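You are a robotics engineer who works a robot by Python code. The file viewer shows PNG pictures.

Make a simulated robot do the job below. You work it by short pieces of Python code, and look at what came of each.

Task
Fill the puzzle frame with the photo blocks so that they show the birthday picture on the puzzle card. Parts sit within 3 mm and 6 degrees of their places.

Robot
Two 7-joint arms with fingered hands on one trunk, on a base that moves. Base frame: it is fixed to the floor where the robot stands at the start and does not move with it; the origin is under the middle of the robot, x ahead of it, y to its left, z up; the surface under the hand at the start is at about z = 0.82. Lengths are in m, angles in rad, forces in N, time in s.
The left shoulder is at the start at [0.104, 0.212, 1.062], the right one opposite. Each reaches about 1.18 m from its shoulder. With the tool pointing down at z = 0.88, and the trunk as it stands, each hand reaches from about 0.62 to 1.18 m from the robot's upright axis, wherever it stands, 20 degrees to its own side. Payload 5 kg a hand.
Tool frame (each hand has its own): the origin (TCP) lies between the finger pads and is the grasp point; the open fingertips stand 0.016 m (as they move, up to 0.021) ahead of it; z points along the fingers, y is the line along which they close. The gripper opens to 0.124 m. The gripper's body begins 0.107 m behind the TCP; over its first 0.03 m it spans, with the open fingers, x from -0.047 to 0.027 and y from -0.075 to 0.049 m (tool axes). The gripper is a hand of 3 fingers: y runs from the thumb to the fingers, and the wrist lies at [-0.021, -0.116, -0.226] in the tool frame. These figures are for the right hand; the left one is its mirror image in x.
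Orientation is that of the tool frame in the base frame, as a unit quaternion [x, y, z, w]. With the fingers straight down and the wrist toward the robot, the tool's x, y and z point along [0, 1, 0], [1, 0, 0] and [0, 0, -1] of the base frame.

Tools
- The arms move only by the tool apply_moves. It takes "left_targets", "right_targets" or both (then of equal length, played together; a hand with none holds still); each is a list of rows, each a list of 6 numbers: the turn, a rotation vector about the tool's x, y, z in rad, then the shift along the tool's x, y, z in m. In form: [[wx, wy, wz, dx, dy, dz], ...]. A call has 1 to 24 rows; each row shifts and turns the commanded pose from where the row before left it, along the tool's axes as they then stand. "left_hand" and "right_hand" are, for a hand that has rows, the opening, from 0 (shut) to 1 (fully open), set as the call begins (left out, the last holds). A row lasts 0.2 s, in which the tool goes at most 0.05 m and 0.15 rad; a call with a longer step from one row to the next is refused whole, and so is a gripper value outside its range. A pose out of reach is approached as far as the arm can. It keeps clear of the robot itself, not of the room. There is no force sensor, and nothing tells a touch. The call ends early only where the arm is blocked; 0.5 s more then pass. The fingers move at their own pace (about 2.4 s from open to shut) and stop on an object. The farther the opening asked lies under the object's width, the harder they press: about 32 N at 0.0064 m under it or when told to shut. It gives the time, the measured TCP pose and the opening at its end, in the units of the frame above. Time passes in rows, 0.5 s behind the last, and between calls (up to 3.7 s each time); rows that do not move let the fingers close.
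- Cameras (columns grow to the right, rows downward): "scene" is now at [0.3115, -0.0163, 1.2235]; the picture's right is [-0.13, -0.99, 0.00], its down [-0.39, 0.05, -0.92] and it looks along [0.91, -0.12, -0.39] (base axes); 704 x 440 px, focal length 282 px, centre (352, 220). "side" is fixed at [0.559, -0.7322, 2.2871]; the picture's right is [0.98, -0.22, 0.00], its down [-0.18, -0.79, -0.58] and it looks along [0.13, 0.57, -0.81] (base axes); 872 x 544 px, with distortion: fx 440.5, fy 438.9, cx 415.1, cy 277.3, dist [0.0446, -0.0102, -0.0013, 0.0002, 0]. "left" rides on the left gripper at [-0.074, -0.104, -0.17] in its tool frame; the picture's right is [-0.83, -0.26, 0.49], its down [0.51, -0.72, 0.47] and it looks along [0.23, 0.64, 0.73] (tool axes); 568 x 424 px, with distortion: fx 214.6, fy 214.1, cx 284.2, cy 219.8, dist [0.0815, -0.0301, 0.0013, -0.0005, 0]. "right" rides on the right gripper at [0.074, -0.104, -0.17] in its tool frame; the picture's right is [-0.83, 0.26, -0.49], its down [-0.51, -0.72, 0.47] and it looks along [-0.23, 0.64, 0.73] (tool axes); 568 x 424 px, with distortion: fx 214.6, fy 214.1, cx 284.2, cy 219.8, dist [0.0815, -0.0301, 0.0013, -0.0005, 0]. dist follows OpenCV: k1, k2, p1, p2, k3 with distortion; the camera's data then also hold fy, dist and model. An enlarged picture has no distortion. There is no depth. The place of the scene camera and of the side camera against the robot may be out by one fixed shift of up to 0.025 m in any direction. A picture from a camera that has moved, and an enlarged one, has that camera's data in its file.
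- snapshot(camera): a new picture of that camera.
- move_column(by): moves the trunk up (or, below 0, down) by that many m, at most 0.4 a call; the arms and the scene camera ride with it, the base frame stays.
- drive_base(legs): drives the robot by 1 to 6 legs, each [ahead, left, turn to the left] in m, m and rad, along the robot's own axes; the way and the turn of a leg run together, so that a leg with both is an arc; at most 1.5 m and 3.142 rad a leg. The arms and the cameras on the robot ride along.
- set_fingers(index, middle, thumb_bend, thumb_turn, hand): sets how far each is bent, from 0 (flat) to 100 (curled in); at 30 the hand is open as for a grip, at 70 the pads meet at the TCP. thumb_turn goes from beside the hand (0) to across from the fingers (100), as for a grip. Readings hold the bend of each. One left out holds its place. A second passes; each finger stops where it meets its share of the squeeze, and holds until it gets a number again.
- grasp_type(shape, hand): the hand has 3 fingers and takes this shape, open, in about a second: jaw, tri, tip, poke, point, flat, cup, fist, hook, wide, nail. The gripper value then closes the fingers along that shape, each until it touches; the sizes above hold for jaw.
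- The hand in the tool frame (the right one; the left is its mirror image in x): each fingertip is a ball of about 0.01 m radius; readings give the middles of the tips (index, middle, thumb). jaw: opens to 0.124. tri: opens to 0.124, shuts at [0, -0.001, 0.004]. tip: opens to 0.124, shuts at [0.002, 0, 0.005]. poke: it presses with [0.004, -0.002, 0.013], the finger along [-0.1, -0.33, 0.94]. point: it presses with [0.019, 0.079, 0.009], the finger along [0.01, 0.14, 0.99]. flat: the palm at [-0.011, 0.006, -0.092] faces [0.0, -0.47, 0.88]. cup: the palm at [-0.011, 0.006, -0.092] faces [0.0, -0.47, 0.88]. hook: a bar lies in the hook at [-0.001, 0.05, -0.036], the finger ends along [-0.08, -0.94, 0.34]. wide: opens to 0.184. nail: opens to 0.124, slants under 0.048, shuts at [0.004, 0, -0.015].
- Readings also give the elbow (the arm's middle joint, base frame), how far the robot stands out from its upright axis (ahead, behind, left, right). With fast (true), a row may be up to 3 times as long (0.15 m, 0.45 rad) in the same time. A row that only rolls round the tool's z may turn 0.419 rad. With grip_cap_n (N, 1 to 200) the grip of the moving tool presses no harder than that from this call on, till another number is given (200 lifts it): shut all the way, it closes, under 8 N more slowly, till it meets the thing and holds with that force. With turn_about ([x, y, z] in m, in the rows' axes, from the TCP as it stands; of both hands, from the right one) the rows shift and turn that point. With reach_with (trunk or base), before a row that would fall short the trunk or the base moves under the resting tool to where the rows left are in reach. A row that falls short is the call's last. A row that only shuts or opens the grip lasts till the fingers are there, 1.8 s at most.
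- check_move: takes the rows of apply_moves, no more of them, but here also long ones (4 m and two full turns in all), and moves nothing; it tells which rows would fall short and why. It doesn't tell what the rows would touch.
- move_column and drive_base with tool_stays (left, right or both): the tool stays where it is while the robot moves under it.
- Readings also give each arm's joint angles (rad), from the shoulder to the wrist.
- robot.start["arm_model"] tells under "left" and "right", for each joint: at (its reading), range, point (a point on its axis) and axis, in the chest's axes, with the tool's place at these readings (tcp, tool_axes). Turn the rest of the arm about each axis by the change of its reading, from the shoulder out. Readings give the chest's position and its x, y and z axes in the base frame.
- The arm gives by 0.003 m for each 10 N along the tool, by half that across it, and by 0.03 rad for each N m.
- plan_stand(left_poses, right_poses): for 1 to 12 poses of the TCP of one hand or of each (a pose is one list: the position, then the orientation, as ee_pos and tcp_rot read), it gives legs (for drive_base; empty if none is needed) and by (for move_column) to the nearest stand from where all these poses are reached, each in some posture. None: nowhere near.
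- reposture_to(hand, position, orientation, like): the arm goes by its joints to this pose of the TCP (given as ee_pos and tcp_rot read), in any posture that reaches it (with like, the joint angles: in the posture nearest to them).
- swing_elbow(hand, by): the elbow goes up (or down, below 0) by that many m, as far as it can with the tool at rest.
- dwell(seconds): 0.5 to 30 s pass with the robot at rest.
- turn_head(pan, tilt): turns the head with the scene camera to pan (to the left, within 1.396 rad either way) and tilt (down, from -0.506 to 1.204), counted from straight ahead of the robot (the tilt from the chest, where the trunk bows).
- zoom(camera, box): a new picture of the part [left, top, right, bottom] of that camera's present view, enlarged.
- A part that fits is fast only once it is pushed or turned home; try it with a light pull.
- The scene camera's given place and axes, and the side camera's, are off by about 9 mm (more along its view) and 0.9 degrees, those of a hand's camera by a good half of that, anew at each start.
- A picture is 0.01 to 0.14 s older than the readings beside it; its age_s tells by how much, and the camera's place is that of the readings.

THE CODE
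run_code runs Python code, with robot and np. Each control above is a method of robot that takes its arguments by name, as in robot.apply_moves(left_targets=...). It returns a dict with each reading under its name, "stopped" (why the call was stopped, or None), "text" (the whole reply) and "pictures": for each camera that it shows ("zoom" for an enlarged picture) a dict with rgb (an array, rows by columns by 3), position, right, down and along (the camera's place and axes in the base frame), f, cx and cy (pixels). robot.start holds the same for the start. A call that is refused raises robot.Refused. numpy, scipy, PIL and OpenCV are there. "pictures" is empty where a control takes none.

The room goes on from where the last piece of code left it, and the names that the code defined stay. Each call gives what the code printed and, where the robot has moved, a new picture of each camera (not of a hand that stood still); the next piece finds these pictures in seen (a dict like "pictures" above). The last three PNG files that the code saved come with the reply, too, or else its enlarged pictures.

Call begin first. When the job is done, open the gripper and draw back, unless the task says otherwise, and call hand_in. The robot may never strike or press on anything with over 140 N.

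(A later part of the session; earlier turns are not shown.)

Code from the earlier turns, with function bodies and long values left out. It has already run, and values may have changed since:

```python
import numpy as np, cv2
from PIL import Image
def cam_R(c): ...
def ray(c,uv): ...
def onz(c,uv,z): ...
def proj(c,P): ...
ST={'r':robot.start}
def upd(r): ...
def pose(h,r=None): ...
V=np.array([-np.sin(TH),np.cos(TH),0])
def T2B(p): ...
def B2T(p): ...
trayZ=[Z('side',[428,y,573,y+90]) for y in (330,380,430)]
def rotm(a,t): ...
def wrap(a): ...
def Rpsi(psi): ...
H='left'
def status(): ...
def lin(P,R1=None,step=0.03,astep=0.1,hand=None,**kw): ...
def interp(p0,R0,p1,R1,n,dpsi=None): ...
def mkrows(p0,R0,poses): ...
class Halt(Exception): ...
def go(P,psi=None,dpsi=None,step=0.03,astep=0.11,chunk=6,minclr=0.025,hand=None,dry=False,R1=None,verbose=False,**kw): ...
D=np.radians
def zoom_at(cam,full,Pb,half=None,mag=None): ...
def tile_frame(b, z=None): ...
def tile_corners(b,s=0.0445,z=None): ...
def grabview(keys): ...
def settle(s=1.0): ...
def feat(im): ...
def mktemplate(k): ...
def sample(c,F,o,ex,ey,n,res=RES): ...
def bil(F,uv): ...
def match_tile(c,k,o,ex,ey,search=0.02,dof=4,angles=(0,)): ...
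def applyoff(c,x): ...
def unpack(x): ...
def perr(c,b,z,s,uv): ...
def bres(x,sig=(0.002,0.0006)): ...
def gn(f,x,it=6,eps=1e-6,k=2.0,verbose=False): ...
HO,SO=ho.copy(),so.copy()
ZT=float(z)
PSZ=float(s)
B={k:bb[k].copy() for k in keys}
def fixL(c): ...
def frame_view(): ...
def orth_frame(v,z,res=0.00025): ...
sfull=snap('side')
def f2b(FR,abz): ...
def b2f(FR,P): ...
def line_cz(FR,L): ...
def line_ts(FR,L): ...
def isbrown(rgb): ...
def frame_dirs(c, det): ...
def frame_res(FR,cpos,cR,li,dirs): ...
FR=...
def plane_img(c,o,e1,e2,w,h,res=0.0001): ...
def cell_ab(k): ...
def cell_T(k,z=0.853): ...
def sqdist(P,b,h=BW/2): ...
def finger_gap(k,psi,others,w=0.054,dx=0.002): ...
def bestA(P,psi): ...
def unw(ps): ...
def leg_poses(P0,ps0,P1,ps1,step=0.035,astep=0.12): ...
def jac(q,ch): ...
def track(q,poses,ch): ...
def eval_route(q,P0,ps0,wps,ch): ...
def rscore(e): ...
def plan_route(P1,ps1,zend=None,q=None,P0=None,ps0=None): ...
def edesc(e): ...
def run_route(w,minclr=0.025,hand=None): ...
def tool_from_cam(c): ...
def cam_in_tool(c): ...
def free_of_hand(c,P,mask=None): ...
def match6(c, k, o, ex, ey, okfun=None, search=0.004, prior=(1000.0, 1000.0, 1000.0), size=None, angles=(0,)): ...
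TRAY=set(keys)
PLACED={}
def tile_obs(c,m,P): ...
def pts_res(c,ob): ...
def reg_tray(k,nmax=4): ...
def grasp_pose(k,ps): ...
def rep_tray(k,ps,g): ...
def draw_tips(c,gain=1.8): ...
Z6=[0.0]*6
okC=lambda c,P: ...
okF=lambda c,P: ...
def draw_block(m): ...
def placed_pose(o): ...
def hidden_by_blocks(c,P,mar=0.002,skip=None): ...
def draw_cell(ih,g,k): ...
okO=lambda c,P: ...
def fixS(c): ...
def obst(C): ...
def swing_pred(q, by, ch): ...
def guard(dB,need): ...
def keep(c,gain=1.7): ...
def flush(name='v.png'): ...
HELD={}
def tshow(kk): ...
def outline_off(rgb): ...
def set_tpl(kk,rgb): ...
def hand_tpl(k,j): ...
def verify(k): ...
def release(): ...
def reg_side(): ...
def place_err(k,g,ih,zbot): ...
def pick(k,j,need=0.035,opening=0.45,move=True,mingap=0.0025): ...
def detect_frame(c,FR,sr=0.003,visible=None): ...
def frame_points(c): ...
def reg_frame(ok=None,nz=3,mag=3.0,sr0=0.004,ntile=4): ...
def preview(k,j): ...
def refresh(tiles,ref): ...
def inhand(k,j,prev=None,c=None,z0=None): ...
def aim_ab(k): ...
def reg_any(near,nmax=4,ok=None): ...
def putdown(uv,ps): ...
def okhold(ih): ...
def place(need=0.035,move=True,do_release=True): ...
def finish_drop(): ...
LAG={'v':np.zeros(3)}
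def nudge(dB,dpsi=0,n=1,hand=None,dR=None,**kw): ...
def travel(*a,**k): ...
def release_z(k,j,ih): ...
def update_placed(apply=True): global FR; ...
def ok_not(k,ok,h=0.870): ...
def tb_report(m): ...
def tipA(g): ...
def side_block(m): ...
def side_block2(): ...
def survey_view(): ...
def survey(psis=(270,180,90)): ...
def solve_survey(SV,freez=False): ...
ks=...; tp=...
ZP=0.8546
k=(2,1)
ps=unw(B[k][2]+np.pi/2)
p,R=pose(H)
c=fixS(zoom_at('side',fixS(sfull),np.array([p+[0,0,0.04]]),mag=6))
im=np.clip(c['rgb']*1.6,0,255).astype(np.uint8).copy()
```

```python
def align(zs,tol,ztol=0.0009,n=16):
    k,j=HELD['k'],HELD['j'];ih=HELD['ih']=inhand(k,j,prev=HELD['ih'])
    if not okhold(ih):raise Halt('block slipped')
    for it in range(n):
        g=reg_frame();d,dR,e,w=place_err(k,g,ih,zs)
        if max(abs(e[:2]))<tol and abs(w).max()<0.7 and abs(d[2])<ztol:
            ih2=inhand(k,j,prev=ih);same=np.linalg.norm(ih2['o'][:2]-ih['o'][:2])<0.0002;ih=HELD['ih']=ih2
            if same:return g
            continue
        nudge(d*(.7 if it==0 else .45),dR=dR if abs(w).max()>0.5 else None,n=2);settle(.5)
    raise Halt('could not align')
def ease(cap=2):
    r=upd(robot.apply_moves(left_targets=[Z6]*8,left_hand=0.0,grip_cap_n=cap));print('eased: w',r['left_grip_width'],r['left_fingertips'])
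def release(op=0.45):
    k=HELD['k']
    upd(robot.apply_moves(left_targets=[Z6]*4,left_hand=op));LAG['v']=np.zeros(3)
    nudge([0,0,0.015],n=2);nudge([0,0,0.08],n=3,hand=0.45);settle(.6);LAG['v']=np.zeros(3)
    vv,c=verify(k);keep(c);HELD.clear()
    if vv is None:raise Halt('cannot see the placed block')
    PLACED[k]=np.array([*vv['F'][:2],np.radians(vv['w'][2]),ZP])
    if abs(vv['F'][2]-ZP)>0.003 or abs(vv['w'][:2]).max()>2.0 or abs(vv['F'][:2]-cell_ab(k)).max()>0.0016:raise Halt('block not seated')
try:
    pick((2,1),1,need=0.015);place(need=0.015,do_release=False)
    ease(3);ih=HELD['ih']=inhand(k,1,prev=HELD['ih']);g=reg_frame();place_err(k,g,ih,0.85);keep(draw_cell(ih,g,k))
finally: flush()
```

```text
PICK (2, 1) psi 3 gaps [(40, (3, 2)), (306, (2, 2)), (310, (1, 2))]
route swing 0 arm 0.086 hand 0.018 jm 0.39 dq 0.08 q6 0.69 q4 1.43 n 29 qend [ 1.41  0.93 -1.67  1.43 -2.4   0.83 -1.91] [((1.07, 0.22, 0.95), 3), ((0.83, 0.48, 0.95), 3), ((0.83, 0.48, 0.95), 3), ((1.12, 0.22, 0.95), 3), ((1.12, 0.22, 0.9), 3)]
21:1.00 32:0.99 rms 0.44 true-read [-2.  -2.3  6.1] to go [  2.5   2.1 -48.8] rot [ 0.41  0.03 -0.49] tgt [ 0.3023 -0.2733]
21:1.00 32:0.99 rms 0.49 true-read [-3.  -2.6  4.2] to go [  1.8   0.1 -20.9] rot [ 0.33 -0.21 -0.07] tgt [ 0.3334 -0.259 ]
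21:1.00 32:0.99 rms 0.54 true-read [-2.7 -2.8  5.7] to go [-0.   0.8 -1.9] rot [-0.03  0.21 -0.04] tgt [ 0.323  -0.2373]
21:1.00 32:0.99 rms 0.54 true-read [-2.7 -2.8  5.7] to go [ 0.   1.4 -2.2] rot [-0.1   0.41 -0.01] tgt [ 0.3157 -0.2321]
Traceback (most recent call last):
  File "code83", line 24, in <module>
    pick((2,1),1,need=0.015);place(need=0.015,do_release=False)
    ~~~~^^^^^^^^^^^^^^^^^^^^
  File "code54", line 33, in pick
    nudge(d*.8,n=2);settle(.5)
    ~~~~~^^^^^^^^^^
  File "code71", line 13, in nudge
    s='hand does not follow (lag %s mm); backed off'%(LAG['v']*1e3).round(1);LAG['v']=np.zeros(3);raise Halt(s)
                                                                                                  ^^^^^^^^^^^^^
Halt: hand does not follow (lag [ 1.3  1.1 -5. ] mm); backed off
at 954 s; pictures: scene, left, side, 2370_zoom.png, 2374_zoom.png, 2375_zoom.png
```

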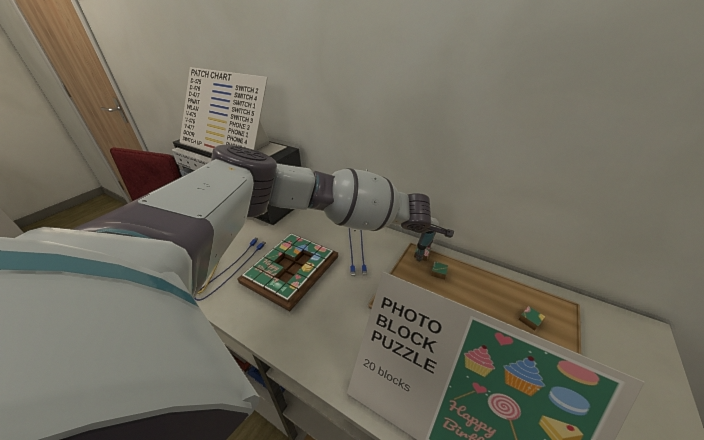

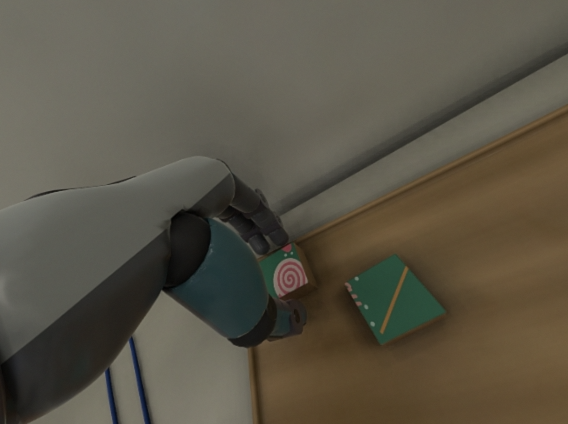

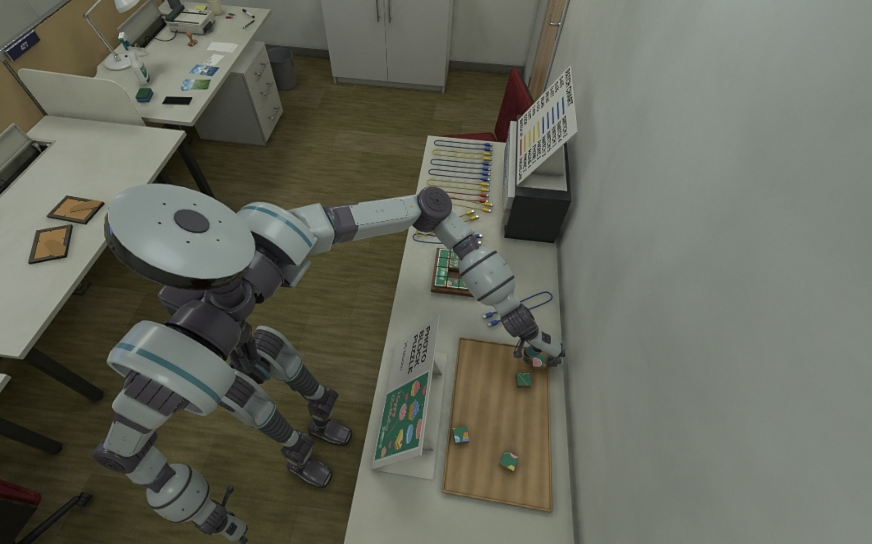

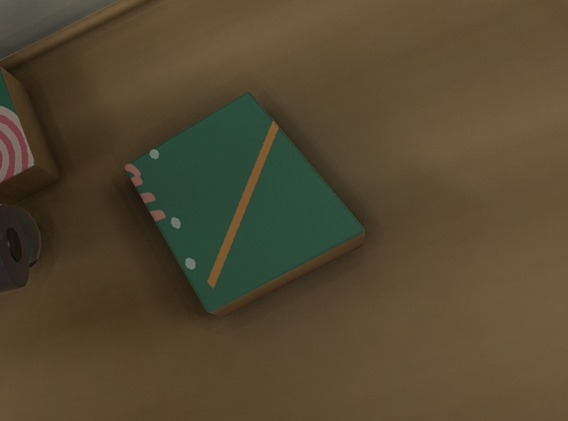

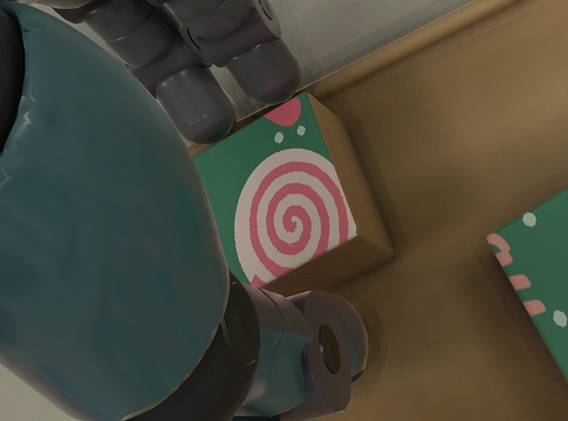

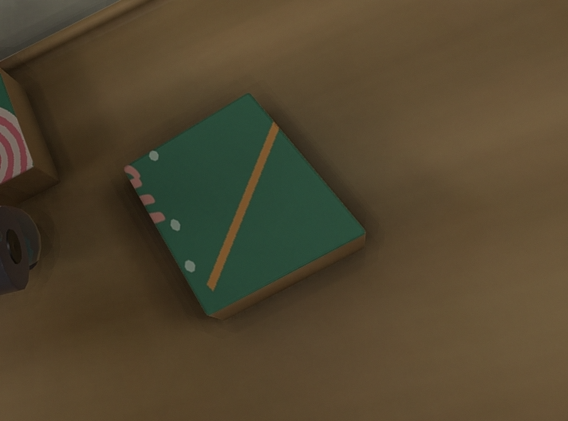

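```python
nudge([0,0,0.04],n=3);LAG['v']=np.zeros(3);go([1.05,0.30,0.94],minclr=0.012);settle(.7)
for o in sorted(TRAY):
    c=applyoff(zoom_at('side',fixS(sfull),tile_corners(B[o]),mag=6),SO);m=match6(c,o,*tile_frame(B[o]),search=0.008,prior=(.05,.05,.05),angles=(-.1,-.05,0,.05,.1))
    T=B2T(onz(c,m['uv'][:1],ZT)[0]);up=-B2T(m['R'][:,1]);b=np.r_[T[:2],np.arctan2(up[1],up[0])]
    c0_=max(trayZ,key=lambda c:(lambda uv:min(uv[:,1].min(),545-uv[:,1].max()))(proj(applyoff(c,SO),tile_corners(B[o]))));c0_=applyoff(c0_,SO)
    m0=match6(c0_,o,*tile_frame(B[o]),search=0.003,prior=(.05,.05,.05));T0=B2T(onz(c0_,m0['uv'][:1],ZT)[0]);up0=-B2T(m0['R'][:,1]);b0=np.r_[T0[:2],np.arctan2(up0[1],up0[0])]
    dl=b-b0;dl[2]=wrap(dl[2]);print(o,round(m['score'],3),round(m0['score'],3),'moved',(dl*[1e3,1e3,57.3]).round(2))
    if m['score']>0.9 and (np.linalg.norm(dl[:2])>0.0003 or abs(dl[2])>.005):B[o]=B[o]+dl
g=reg_tray((2,1));rep_tray((2,1),ps,g)
```

```text
(1, 2) 0.989 0.989 moved [ 0.06  0.16 -0.03]
(2, 1) 0.978 0.979 moved [-0.1   0.09  0.05]
(2, 2) 0.98 0.98 moved [-0.05  0.   -0.01]
(3, 2) 0.952 0.954 moved [-0.74  3.16  2.02]
21:1.00 32:0.99 rms 0.05 true-read [-0.  -1.5  1.5] to go [ 71.6 -76.9 -86.9] rot [ 0.28 -0.03  0.59] tgt [-0.0308  0.0435]
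at 958 s; pictures: scene, left, side, 2385_zoom.png, 2387_zoom.png, 2388_zoom.png
```

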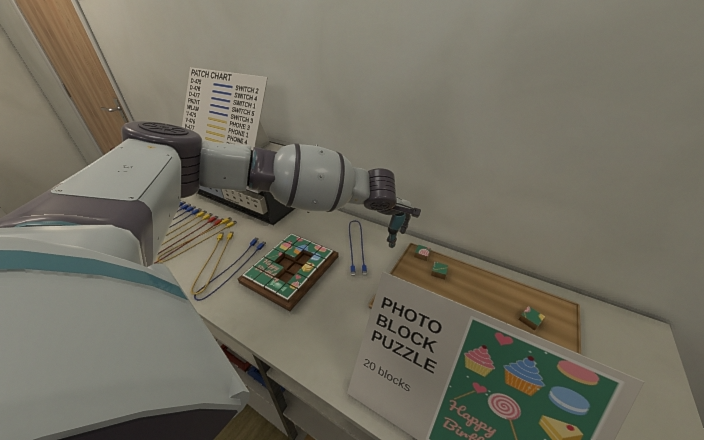

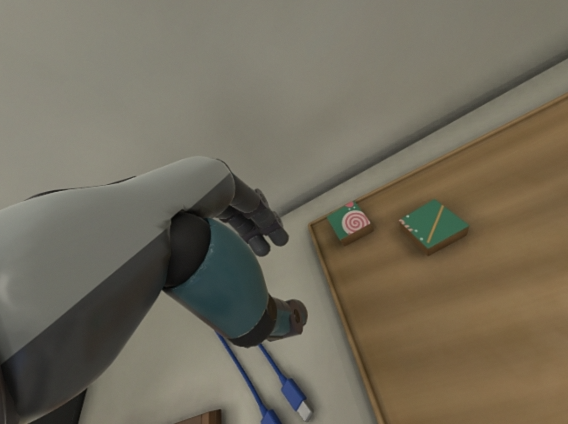

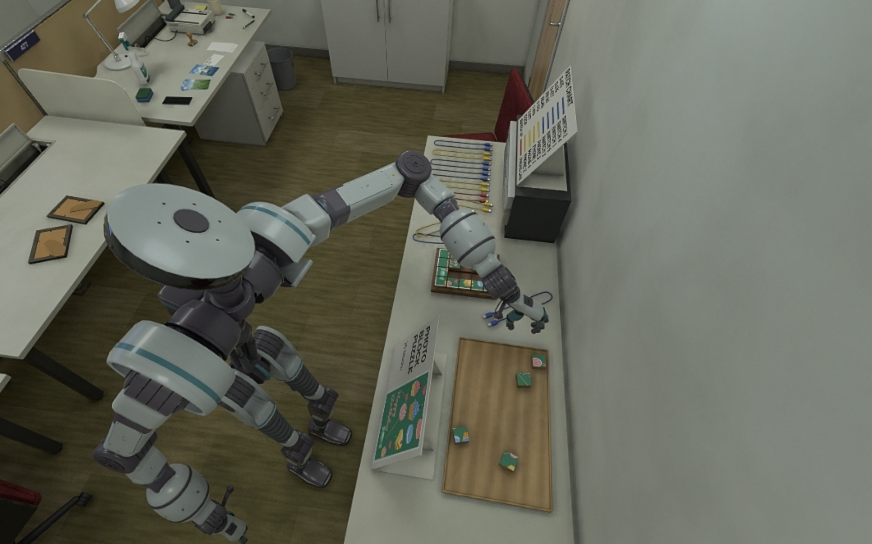

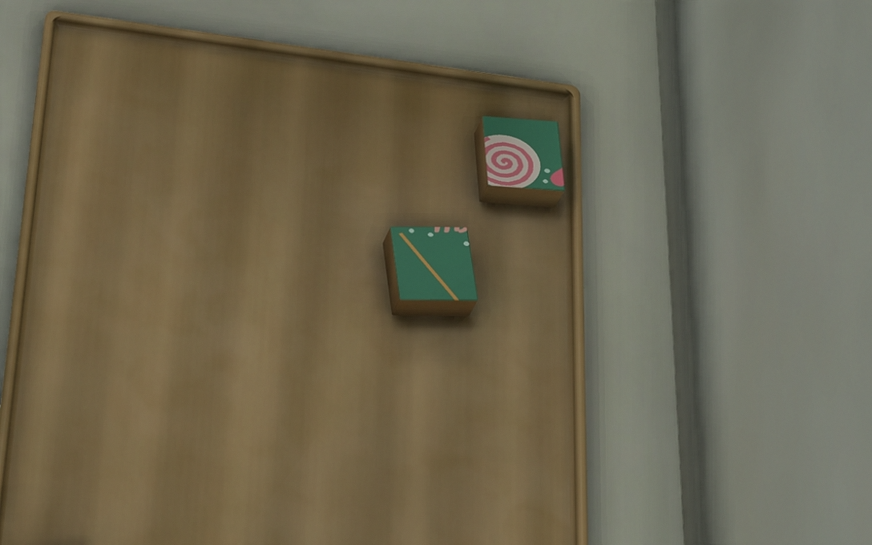

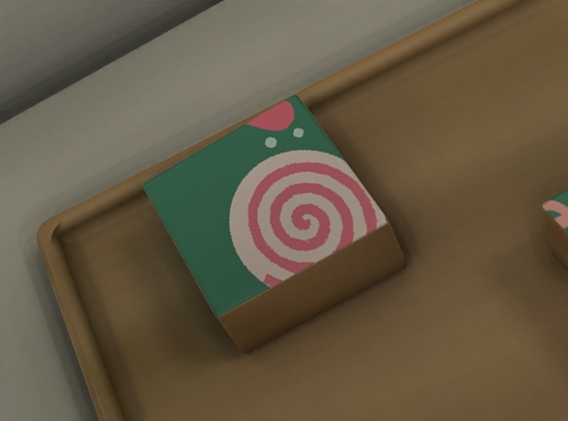

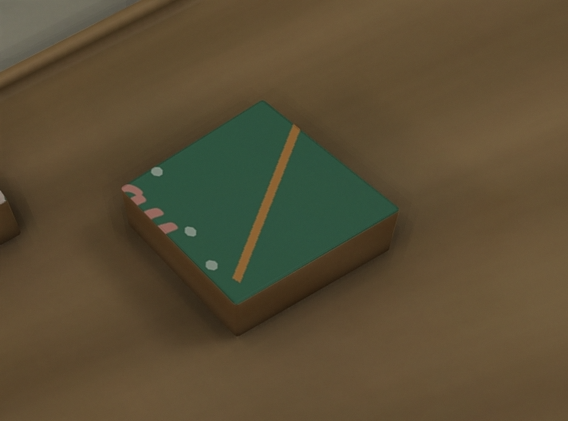

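```python
_rt=reg_tray
def reg_tray(k,nmax=4):
    g=_rt(k,nmax)
    if g['rms']>0.15: raise Halt('tray fit poor %.2f %s'%(g['rms'],g['info']))
    return g
k=(2,1)
try:
    pg,_=grasp_pose(k,ps);go(np.r_[B2T(pg)[:2],0.93],ps,minclr=0.014);go(np.r_[B2T(pg)[:2],0.895],ps,minclr=0.012);LAG['v']=np.zeros(3)
    pick((2,1),1,need=0.015,move=False);place(need=0.014,do_release=False)
    ease(3);ih=HELD['ih']=inhand(k,1,prev=HELD['ih']);g=reg_frame();place_err(k,g,ih,0.85);keep(draw_cell(ih,g,k))
finally: flush()
```

```text
PICK (2, 1) psi 3 gaps [(36, (3, 2)), (306, (2, 2)), (310, (1, 2))]
21:1.00 32:0.99 rms 0.03 true-read [-1.3 -1.8  1.7] to go [  0.4   1.8 -44.2] rot [ 0.12  0.17 -0.04] tgt [-0.0417  0.0094]
21:1.00 32:0.99 rms 0.04 true-read [-0.8  0.1  1.4] to go [ -0.3  -0.  -21.4] rot [-0.5  -0.05 -0.1 ] tgt [-0.0342  0.0229]
21:1.00 32:0.99 rms 0.05 true-read [-0.4 -1.   1.5] to go [-1.8  1.5 -0.1] rot [-0.41 -0.1  -0.11] tgt [-0.048   0.0214]
21:1.00 32:0.99 rms 0.04 true-read [-2.3 -1.9  1.2] to go [ 0.2  0.1 -0.1] rot [-0.44 -0.03 -0.11] tgt [-0.0191  0.0089]
t=965.6 T [1.1239 0.2222 0.8512] psi 3.51 tilt 0.49 q [ 1.388  0.923 -1.662  1.414 -2.4    0.831 -1.922] clr 0.098/0.016 w 0.0554 chest [0.2456 0.0234 1.3718]
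inhand 0.996 o [ 2.17 -1.25  0.46] rot [-0.1 -0.2  0.4] dz size 0.0 tips 0.4 w 38.9
inhand 0.997 o [ 2.15 -1.24  0.47] rot [-0.1  0.1  0.4] dz size 0.1 tips 0.4 w 38.9
PLACE (2, 1) psi 90
route swing 0 arm 0.089 hand 0.018 jm 0.38 dq 0.11 q6 0.92 q4 1.51 n 25 qend [ 1.3   1.48 -1.73  1.76 -2.28  1.41 -0.78] [((1.12, 0.22, 0.95), 4), ((0.97, 0.33, 0.95), 4), ((0.85, 0.61, 0.95), 90), ((0.85, 0.61, 0.9), 90)]
inhand 0.992 o [ 1.74 -1.16  0.32] rot [-0.4  0.8  0. ] dz size 0.3 tips -0.6 w 38.8
   release at 0.8519 next to a neighbour
   off a -0.45 b -1.54 z 0.8719 rot [-0.6 -0.9  0.2] | edges 42/8 med 0.02 n0:0.00 tiles 11:0.98 10:0.98 01:0.99 00:0.99 [0.02, 0.02, 0.01, 0.09] sd [0.11 0.16 0.22]
   off a -0.34 b 1.01 z 0.8578 rot [ 0.4 -0.1 -0.3] | edges 36/6 med 0.01 n0:0.00 tiles 11:0.98 10:0.98 01:0.99 00:0.99 [0.03, 0.02, 0.02, 0.05] sd [0.09 0.15 0.22]
inhand 0.993 o [ 1.74 -1.17  0.31] rot [-0.4  0.8  0. ] dz size 0.3 tips -0.6 w 38.8
   off a 0.07 b 0.12 z 0.8521 rot [ 0.4 -0.1 -0.3] | edges 33/4 med 0.01 n0:0.00 tiles 11:0.98 10:0.98 01:0.99 00:0.99 [0.02, 0.03, 0.05, 0.09] sd [0.08 0.15 0.22]
inhand 0.993 o [ 1.74 -1.17  0.31] rot [-0.4  0.8  0. ] dz size 0.2 tips -0.6 w 38.8
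t=982.8 T [0.8487 0.6073 0.8751] psi 89.97 tilt 1.08 q [ 1.199  1.513 -1.588  1.787 -2.269  1.426 -0.803] clr 0.170/0.166 w 0.0388 chest [0.2464 0.0224 1.3706]
eased: w 0.0403 [[-0.0077, 0.0288, 0.0055], [0.0161, 0.0291, 0.0052], [0.0002, -0.0326, 0.0046]]
inhand 0.993 o [ 2.31 -1.27  0.41] rot [-0.4 -1.  -0.1] dz size 0.2 tips -0.1 w 40.3
   off a 0.15 b 0.05 z 0.8520 rot [ 0.4  1.7 -0.5] | edges 33/4 med 0.01 n0:0.00 tiles 11:0.98 10:0.98 01:0.99 00:0.99 [0.03, 0.03, 0.04, 0.08] sd [0.08 0.15 0.22]
at 985 s; pictures: scene, left, side, v.png
```

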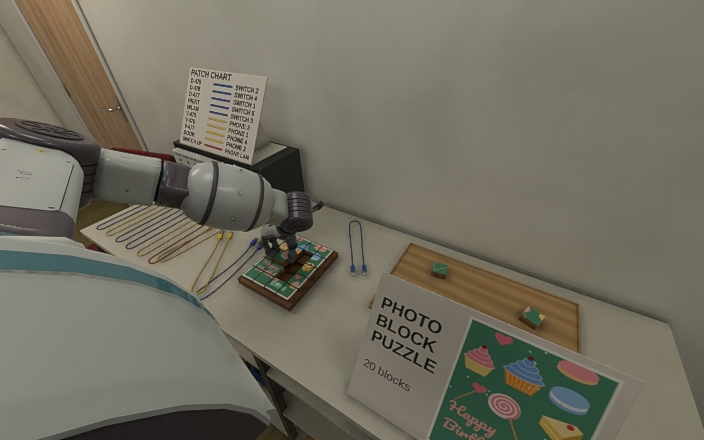

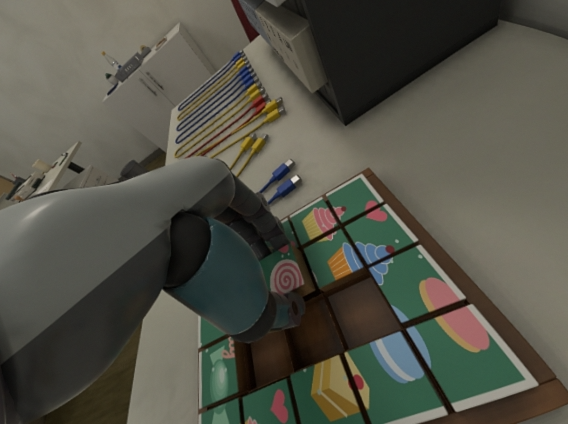

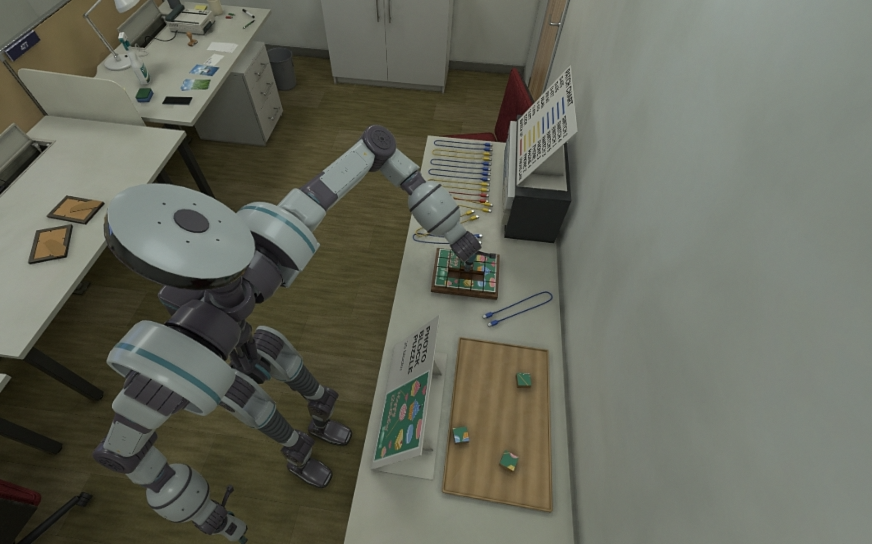

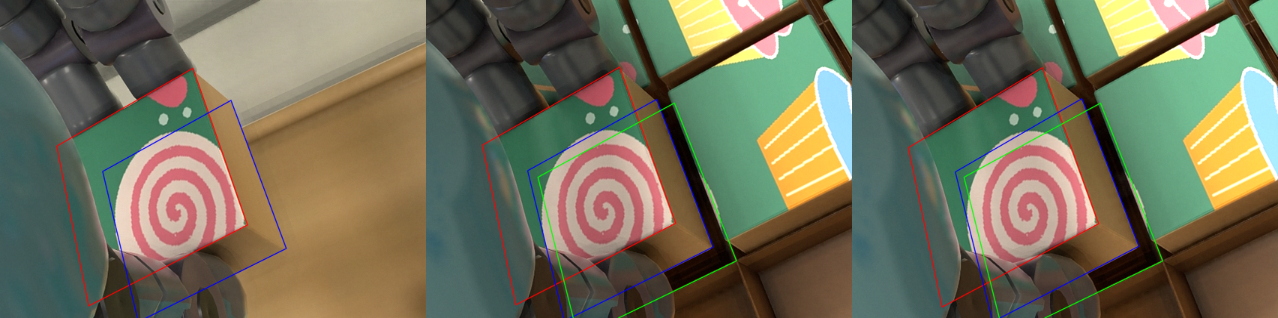

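```python
import inspect
status()
print(HELD.keys() if isinstance(HELD,dict) else HELD)
```

```text
t=984.5 T [0.8487 0.6073 0.8751] psi 90.09 tilt 1.08 q [ 1.199  1.513 -1.588  1.787 -2.269  1.426 -0.803] clr 0.170/0.166 w 0.0403 chest [0.2463 0.0224 1.3706]
dict_keys(['k', 'j', 'ih'])
at 985 s; pictures: none, as the robot has not moved
```

```python
try:
    g=align(0.8515,0.0005)
    status()
    keep(draw_cell(HELD['ih'],g,HELD['k']))
    release(0.42)
except Halt as e:
    print('HALT',e)
finally:
    flush()
status()
```

```text
inhand 0.993 o [ 2.31 -1.27  0.41] rot [-0.3 -1.  -0.1] dz size 0.2 tips -0.1 w 40.3
   off a 0.16 b 0.04 z 0.8520 rot [ 0.4  1.7 -0.5] | edges 33/4 med 0.01 n0:0.00 tiles 11:0.98 10:0.98 01:0.99 00:0.99 [0.02, 0.03, 0.04, 0.08] sd [0.08 0.15 0.22]
   off a 0.29 b -0.03 z 0.8508 rot [-0.   0.1  0.1] | edges 34/2 med 0.01 n0:0.00 tiles 11:0.98 01:0.99 10:0.98 00:0.99 [0.01, 0.02, 0.05, 0.08] sd [0.08 0.16 0.21]
inhand 0.993 o [ 2.4  -1.19  0.49] rot [-0.5 -1.8 -0.1] dz size 0.3 tips 0.3 w 40.5
t=985.9 T [0.8501 0.6068 0.8737] psi 89.40 tilt 0.81 q [ 1.201  1.501 -1.587  1.775 -2.264  1.445 -0.829] clr 0.168/0.165 w 0.0405 chest [0.2464 0.0223 1.3706]
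   edges 54/32 med 0.03 n0:0.00 tiles 20:0.95 11:0.98 10:0.99 01:0.98 [0.1, 0.22, 0.04, 0.06] sd [0.17 0.23 0.14]
   placed (2, 1) score 0.985 vis 0.95 off [-3.38  1.62] z 0.8598 rot [ -0.27 -16.22   0.01]
HALT block not seated
t=990.1 T [0.8483 0.6078 0.969 ] psi 89.40 tilt 0.81 q [ 1.262  1.593 -1.473  1.878 -2.208  1.583 -0.925] clr 0.212/0.165 w 0.0541 chest [0.2462 0.0223 1.3706]
at 990 s; pictures: scene, left, side, v.png
```

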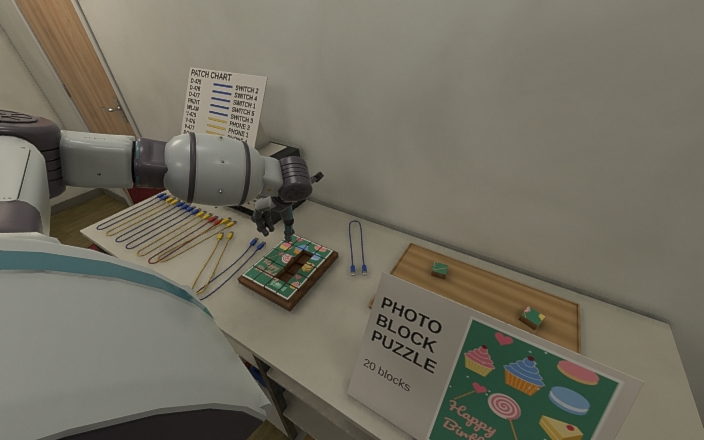

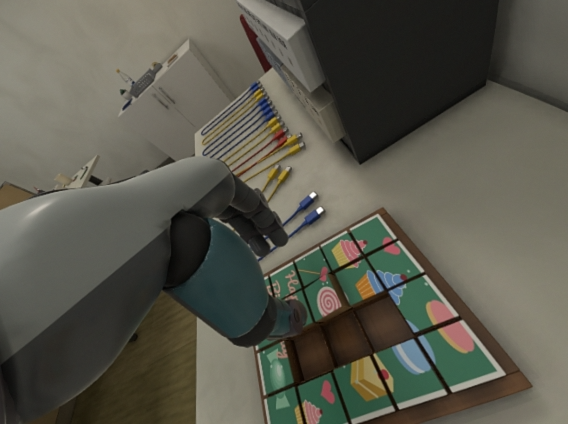

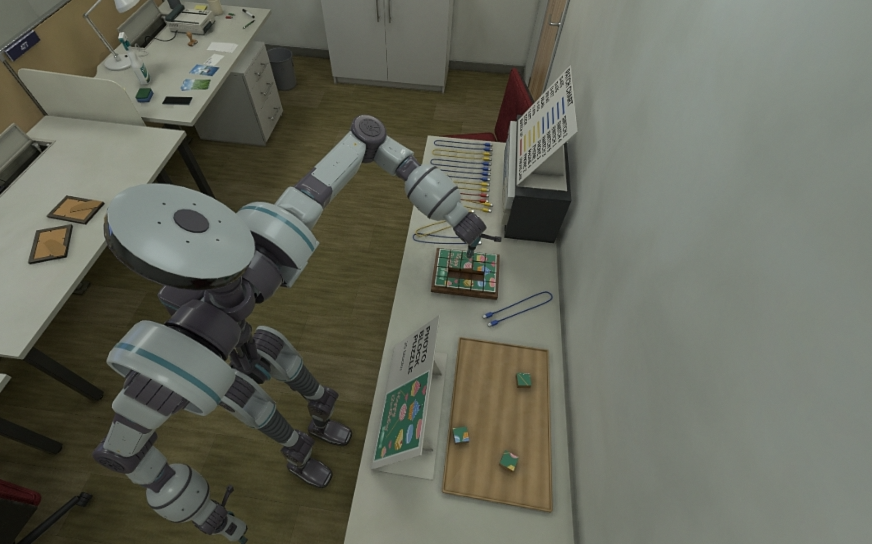

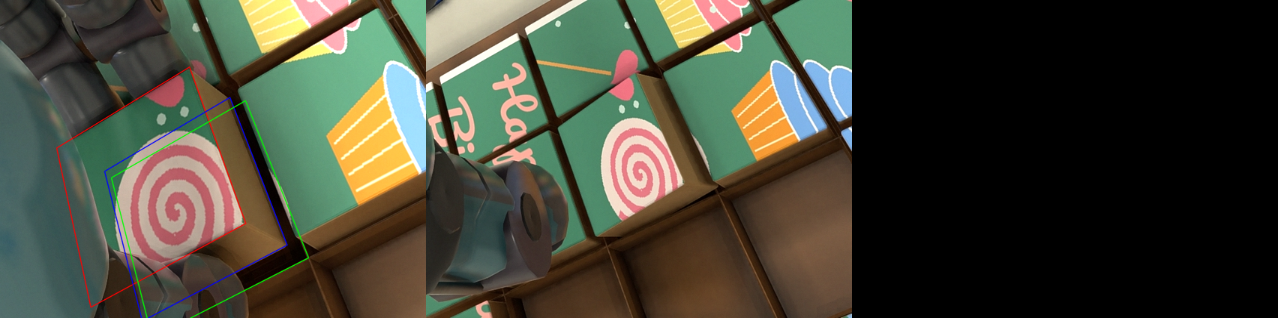

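```python
import linecache
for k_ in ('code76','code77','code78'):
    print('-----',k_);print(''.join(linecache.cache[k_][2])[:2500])
print(ST['r']['left_fingertips']);print(FR, {o:((PLACED[o][:2]-cell_ab(o))*1e3).round(2) for o in PLACED})
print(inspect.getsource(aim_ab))
```

```text
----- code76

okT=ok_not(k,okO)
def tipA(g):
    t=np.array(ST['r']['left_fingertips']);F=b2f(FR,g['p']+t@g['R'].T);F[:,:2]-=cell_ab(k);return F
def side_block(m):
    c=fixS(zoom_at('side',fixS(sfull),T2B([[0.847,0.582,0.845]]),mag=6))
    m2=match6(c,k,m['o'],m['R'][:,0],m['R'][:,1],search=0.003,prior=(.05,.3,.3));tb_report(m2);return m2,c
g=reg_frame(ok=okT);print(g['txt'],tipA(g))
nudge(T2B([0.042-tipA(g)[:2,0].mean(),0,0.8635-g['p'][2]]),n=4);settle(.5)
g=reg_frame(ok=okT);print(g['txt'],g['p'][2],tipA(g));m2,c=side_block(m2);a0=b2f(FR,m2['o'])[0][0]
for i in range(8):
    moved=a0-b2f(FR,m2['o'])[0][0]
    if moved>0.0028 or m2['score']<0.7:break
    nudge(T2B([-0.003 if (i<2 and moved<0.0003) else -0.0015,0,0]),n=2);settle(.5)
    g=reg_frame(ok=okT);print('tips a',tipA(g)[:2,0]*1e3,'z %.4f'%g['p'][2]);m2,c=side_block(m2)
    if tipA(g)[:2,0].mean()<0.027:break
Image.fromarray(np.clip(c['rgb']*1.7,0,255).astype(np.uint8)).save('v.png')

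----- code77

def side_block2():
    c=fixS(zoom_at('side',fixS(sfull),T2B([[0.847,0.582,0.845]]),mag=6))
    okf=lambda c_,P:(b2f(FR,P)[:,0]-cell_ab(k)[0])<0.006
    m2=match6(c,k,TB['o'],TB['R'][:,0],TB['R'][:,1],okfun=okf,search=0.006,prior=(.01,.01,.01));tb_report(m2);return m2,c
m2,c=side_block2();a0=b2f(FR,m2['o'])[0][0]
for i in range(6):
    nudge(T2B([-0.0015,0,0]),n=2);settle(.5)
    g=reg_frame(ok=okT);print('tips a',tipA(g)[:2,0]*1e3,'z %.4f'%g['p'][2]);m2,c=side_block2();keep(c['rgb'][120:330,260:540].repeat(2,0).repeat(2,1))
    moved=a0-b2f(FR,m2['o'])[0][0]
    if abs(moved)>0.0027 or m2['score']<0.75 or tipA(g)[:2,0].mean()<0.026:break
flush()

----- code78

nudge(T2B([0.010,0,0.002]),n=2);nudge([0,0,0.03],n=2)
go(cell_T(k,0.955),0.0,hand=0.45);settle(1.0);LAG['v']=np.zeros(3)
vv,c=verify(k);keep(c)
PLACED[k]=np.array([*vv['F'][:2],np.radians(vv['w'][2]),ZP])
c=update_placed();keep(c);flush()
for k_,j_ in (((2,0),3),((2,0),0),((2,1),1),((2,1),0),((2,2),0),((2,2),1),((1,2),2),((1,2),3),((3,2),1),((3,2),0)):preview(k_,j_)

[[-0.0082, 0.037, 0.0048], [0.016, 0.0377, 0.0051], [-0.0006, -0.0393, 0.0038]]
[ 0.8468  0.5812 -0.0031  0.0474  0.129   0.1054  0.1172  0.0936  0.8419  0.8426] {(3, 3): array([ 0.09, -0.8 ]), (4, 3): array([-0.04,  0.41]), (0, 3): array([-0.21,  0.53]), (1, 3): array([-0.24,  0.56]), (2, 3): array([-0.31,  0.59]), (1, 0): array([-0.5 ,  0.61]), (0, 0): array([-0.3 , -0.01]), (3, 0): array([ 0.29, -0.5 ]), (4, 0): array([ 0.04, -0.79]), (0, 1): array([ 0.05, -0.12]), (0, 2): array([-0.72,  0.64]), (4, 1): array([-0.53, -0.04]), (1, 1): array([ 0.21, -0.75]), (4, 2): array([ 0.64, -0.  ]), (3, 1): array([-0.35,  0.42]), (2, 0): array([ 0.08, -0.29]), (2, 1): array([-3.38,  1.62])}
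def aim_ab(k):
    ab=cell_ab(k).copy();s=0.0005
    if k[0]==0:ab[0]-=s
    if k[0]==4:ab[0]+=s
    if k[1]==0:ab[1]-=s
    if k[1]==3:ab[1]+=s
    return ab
at 990 s; pictures: none, as the robot has not moved
```

```python
k=(2,1);PLACED.pop(k,None)
b=np.r_[cell_T(k)[:2],FR[2]]
okT=ok_not(k,okO)
g=reg_frame(ok=okT);c=applyoff(fixL(zoom_at('left',g['c'],tile_corners(b,0.075,.86))),g['x'])
o_,ex,ey=tile_frame(b,0.8600);Rt_=rotm(V,D(-16.2))
m=match6(c,k,o_,Rt_@ex,Rt_@ey,okfun=okO,search=0.005,prior=(3,3,3));TB=m
tb_report(m)
print('yaw',np.degrees(np.arctan2(*B2T(m['R'][:,0])[[0,1]])))
P=cell_T(k,0.905)+[-0.030,-0.004,0]
travel(P,0.0,0.868,0.03,hand=1.0);settle(1.0);status();print(ST['r']['left_fingertips'])
g=reg_frame(ok=okT);print(g['txt'],tipA(g),g['p'][2])
cs_,FS=reg_side()
keep(c);keep(np.clip(cs_['rgb']*1.7,0,255).astype(np.uint8));flush()
```

```text
0.985 top [-0.0019 -0.0002  0.8599] low edge [-0.0164 -0.0002  0.8322] high edge [ 0.0253 -0.0002  0.8444] tilt 16.4
yaw -179.76394625020865
route swing 0 arm 0.160 hand 0.164 jm 0.38 dq 0.19 q6 0.28 q4 1.83 n 18 qend [ 1.1   1.77 -1.69  1.83 -2.48  0.28 -2.06] [((0.82, 0.6, 0.95), 0), ((0.82, 0.6, 0.9), 0)]
t=996.5 T [0.8152 0.601  0.9046] psi 0.40 tilt 0.23 q [ 1.061  1.826 -1.6    1.883 -2.349  0.307 -2.168] clr 0.197/0.200 w 0.1177 chest [0.2468 0.0217 1.3703]
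[[-0.0078, 0.0703, 0.0038], [0.0167, 0.0711, 0.0053], [-0.0003, -0.0712, 0.0026]]
edges 12/58 med 0.06 n0:0.00 tiles 42:0.98 41:0.71 33:0.99 23:0.99 [0.08, 0.05, 0.01] sd [0.17 0.11 0.17] [[ 0.0398 -0.0122  0.9006]
 [ 0.0404  0.0123  0.899 ]
 [-0.1017 -0.0063  0.9015]] 0.9042081587512316
side: frame shift [ 0.01 -0.04  0.  ] n 82 med 0.10
at 1002 s; pictures: scene, left, side, v.png
```

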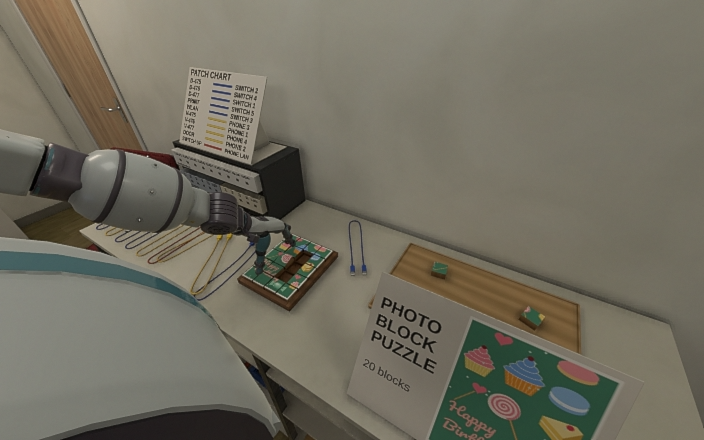

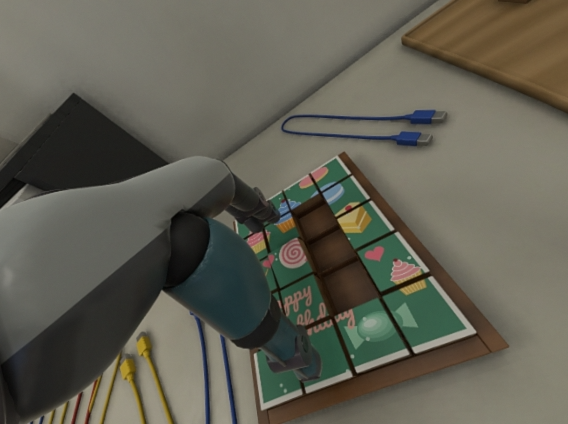

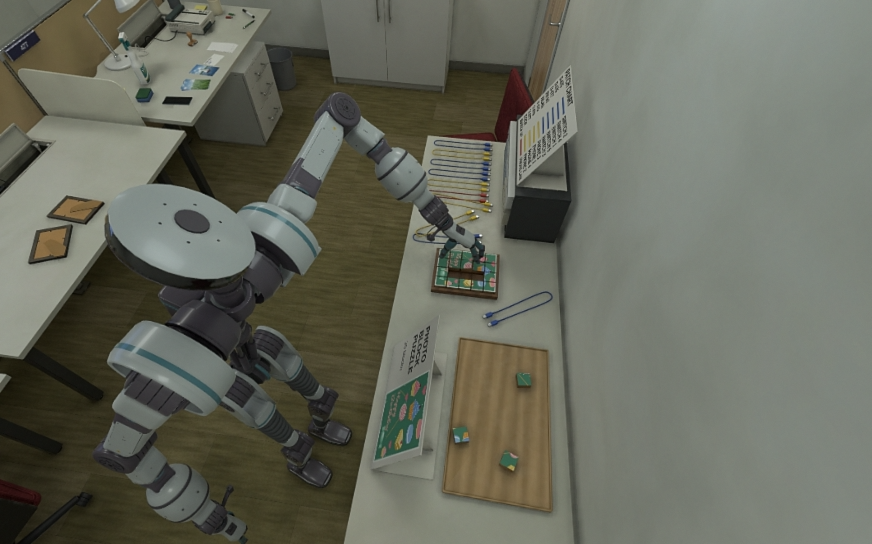

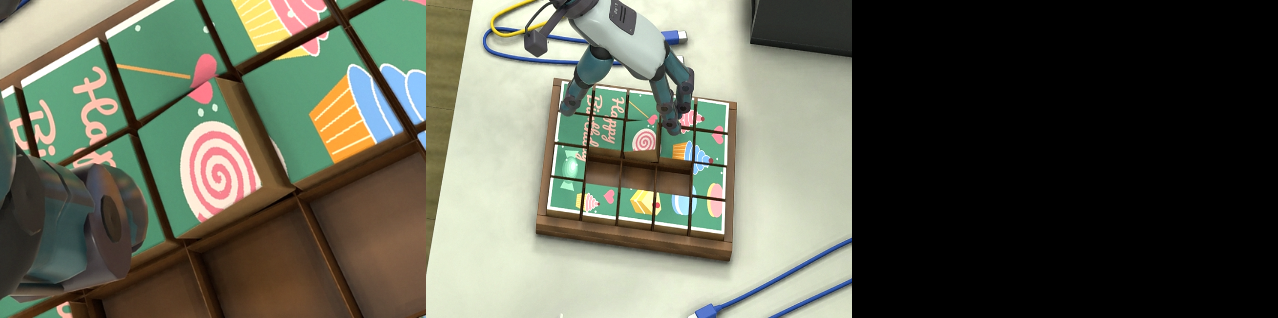

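```python
def hand_block(g,m):
    c=applyoff(fixL(zoom_at('left',g['c'],tile_corners(b,0.075,.86))),g['x'])
    m2=match6(c,k,m['o'],m['R'][:,0],m['R'][:,1],okfun=okO,search=0.004,prior=(3,3,3))
    mf=match6(c,k,*tile_frame(b,ZP),okfun=okO,search=0.003,prior=(3,3,3))
    if mf['score']>m2['score']+0.003:m2=mf
    tb_report(m2);return m2,c
LAG['v']=np.zeros(3)
try:
    nudge(T2B([0.037-tipA(g)[:2,0].mean(),0,0.880-g['p'][2]]),n=4);settle(.5)
    g=reg_frame(ok=okT);print(g['txt'],g['p'][2],tipA(g)[:2,0]*1e3)
    nudge(T2B([0.034-tipA(g)[:2,0].mean(),0,0.8732-g['p'][2]]),n=3);settle(.5)
    g=reg_frame(ok=okT);print(g['txt'],g['p'][2],tipA(g)[:2,0]*1e3);m2,c=hand_block(g,TB);keep(c)
    for i in range(9):
        nudge(T2B([-0.0015,0,np.clip(0.8732-g['p'][2],-.001,.001)*.5]),n=2);settle(.5)
        g=reg_frame(ok=okT);print('tips a',tipA(g)[:2,0]*1e3,'z %.4f'%g['p'][2]);m2,c=hand_block(g,m2)
        tilt=np.degrees(np.arcsin(-m2['R'][2,1]))
        if tilt<3 or m2['score']<0.75 or tipA(g)[:2,0].mean()<0.0245:break
    keep(c)
except Halt as e:print('HALT',e)
finally:flush()
```

```text
edges 22/69 med 0.02 n0:0.00 tiles 42:0.98 33:0.99 23:0.99 43:0.97 [0.08, 0.04, 0.05, 0.01] sd [0.12 0.08 0.14] 0.8809595796369942 [36.3248 36.8554]
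edges 18/60 med 0.03 n0:0.00 tiles 42:0.98 33:0.99 23:0.99 43:0.97 [0.07, 0.04, 0.07, 0.03] sd [0.12 0.07 0.13] 0.8741565041730064 [33.8842 34.4081]
0.960 top [-0.0018  0.      0.8591] low edge [-0.0185  0.0001  0.8327] high edge [0.024  0.0003 0.8414] tilt 11.6
tips a [32.5543 33.085 ] z 0.8731
Traceback (most recent call last):
  File "code92", line 15, in <module>
    g=reg_frame(ok=okT);print('tips a',tipA(g)[:2,0]*1e3,'z %.4f'%g['p'][2]);m2,c=hand_block(g,m2)
                                                                                  ~~~~~~~~~~^^^^^^
  File "code92", line 6, in hand_block
    tb_report(m2);return m2,c
    ~~~~~~~~~^^^^
  File "code75", line 12, in tb_report
    top=b2f(FR,m['o'])[0]-np.r_[cell_ab(k),0];up=-m['R'][:,1];dn=m['R'][:,2]
               ~^^^^^
KeyError: 'o'
at 1026 s; pictures: scene, left, side, v.png
```

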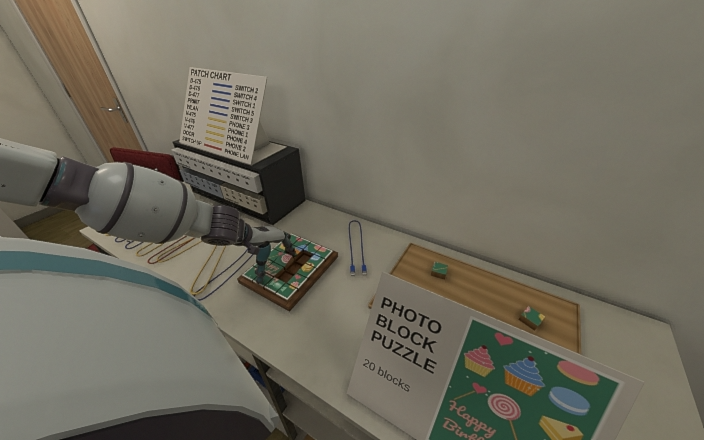

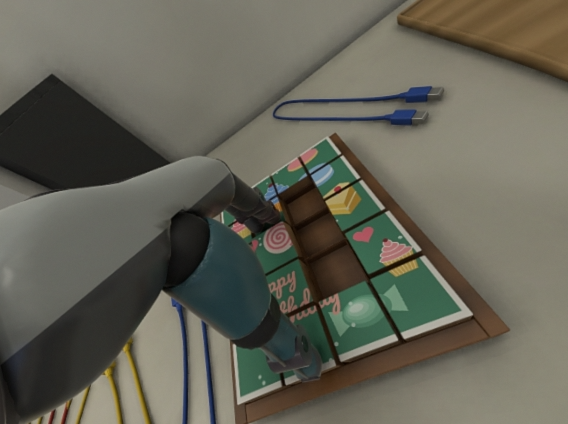

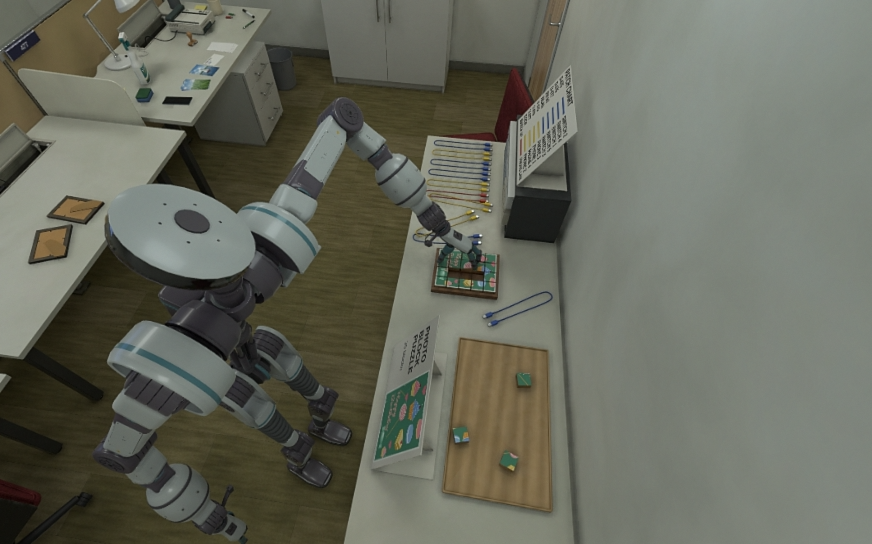

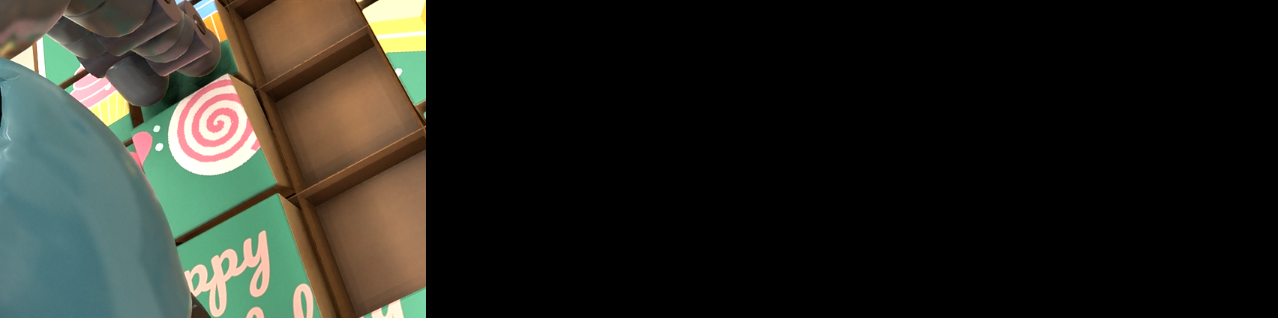

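```python
okB=lambda c_,P:(b2f(FR,P)[:,1]-cell_ab(k)[1])<0.013
def hand_block(g,m):
    c=applyoff(fixL(zoom_at('left',g['c'],tile_corners(b,0.075,.86))),g['x'])
    m2=match6(c,k,m['o'],m['R'][:,0],m['R'][:,1],okfun=okB,search=0.004,prior=(3,3,3))
    mf=match6(c,k,*tile_frame(b,ZP),okfun=okB,search=0.003,prior=(3,3,3))
    if mf['score']>m2['score']+0.003:m2=mf
    if 'o' in m2:tb_report(m2)
    else:print('no match',m2['score'])
    return m2,c
try:
    m2,c=hand_block(g,TB)
    for i in range(7):
        if 'o' not in m2:break
        nudge(T2B([-0.0015,0,np.clip(0.8732-g['p'][2],-.001,.001)*.5]),n=2);settle(.5)
        g=reg_frame(ok=okT);print('tips a',tipA(g)[:2,0]*1e3,'z %.4f'%g['p'][2]);m2,c=hand_block(g,m2)
        if 'o' not in m2:break
        tilt=np.degrees(np.arcsin(-m2['R'][2,1]))
        if tilt<3 or m2['score']<0.75 or tipA(g)[:2,0].mean()<0.0245:break
    keep(c)
except Halt as e:print('HALT',e)
finally:flush()
```

```text
0.954 top [-0.002  -0.0002  0.8603] low edge [-0.0168  0.0001  0.8328] high edge [ 0.025  -0.0004  0.8446] tilt 15.8
tips a [31.7011 32.2329] z 0.8731
0.965 top [-0.002  -0.0003  0.8603] low edge [-0.0166 -0.0001  0.8327] high edge [ 0.0251 -0.0005  0.8446] tilt 16.0
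tips a [29.4635 29.99  ] z 0.8731
0.978 top [-0.0022 -0.0002  0.8603] low edge [-0.0166 -0.0003  0.8326] high edge [ 0.025  -0.0004  0.8449] tilt 16.4
tips a [28.1292 28.6576] z 0.8731
0.975 top [-0.003  -0.      0.8602] low edge [-0.0176 -0.      0.8325] high edge [ 0.0241 -0.0006  0.8446] tilt 16.2
tips a [28.1117 28.6381] z 0.8731
0.976 top [-0.003  -0.0001  0.8601] low edge [-0.0175 -0.      0.8324] high edge [ 0.0241 -0.0006  0.8446] tilt 16.2
tips a [26.0059 26.532 ] z 0.8731
0.989 top [-0.0006 -0.0001  0.8549] low edge [-0.0222 -0.0004  0.8323] high edge [ 0.0212 -0.0001  0.8325] tilt 0.2
at 1063 s; pictures: scene, left, side, v.png
```

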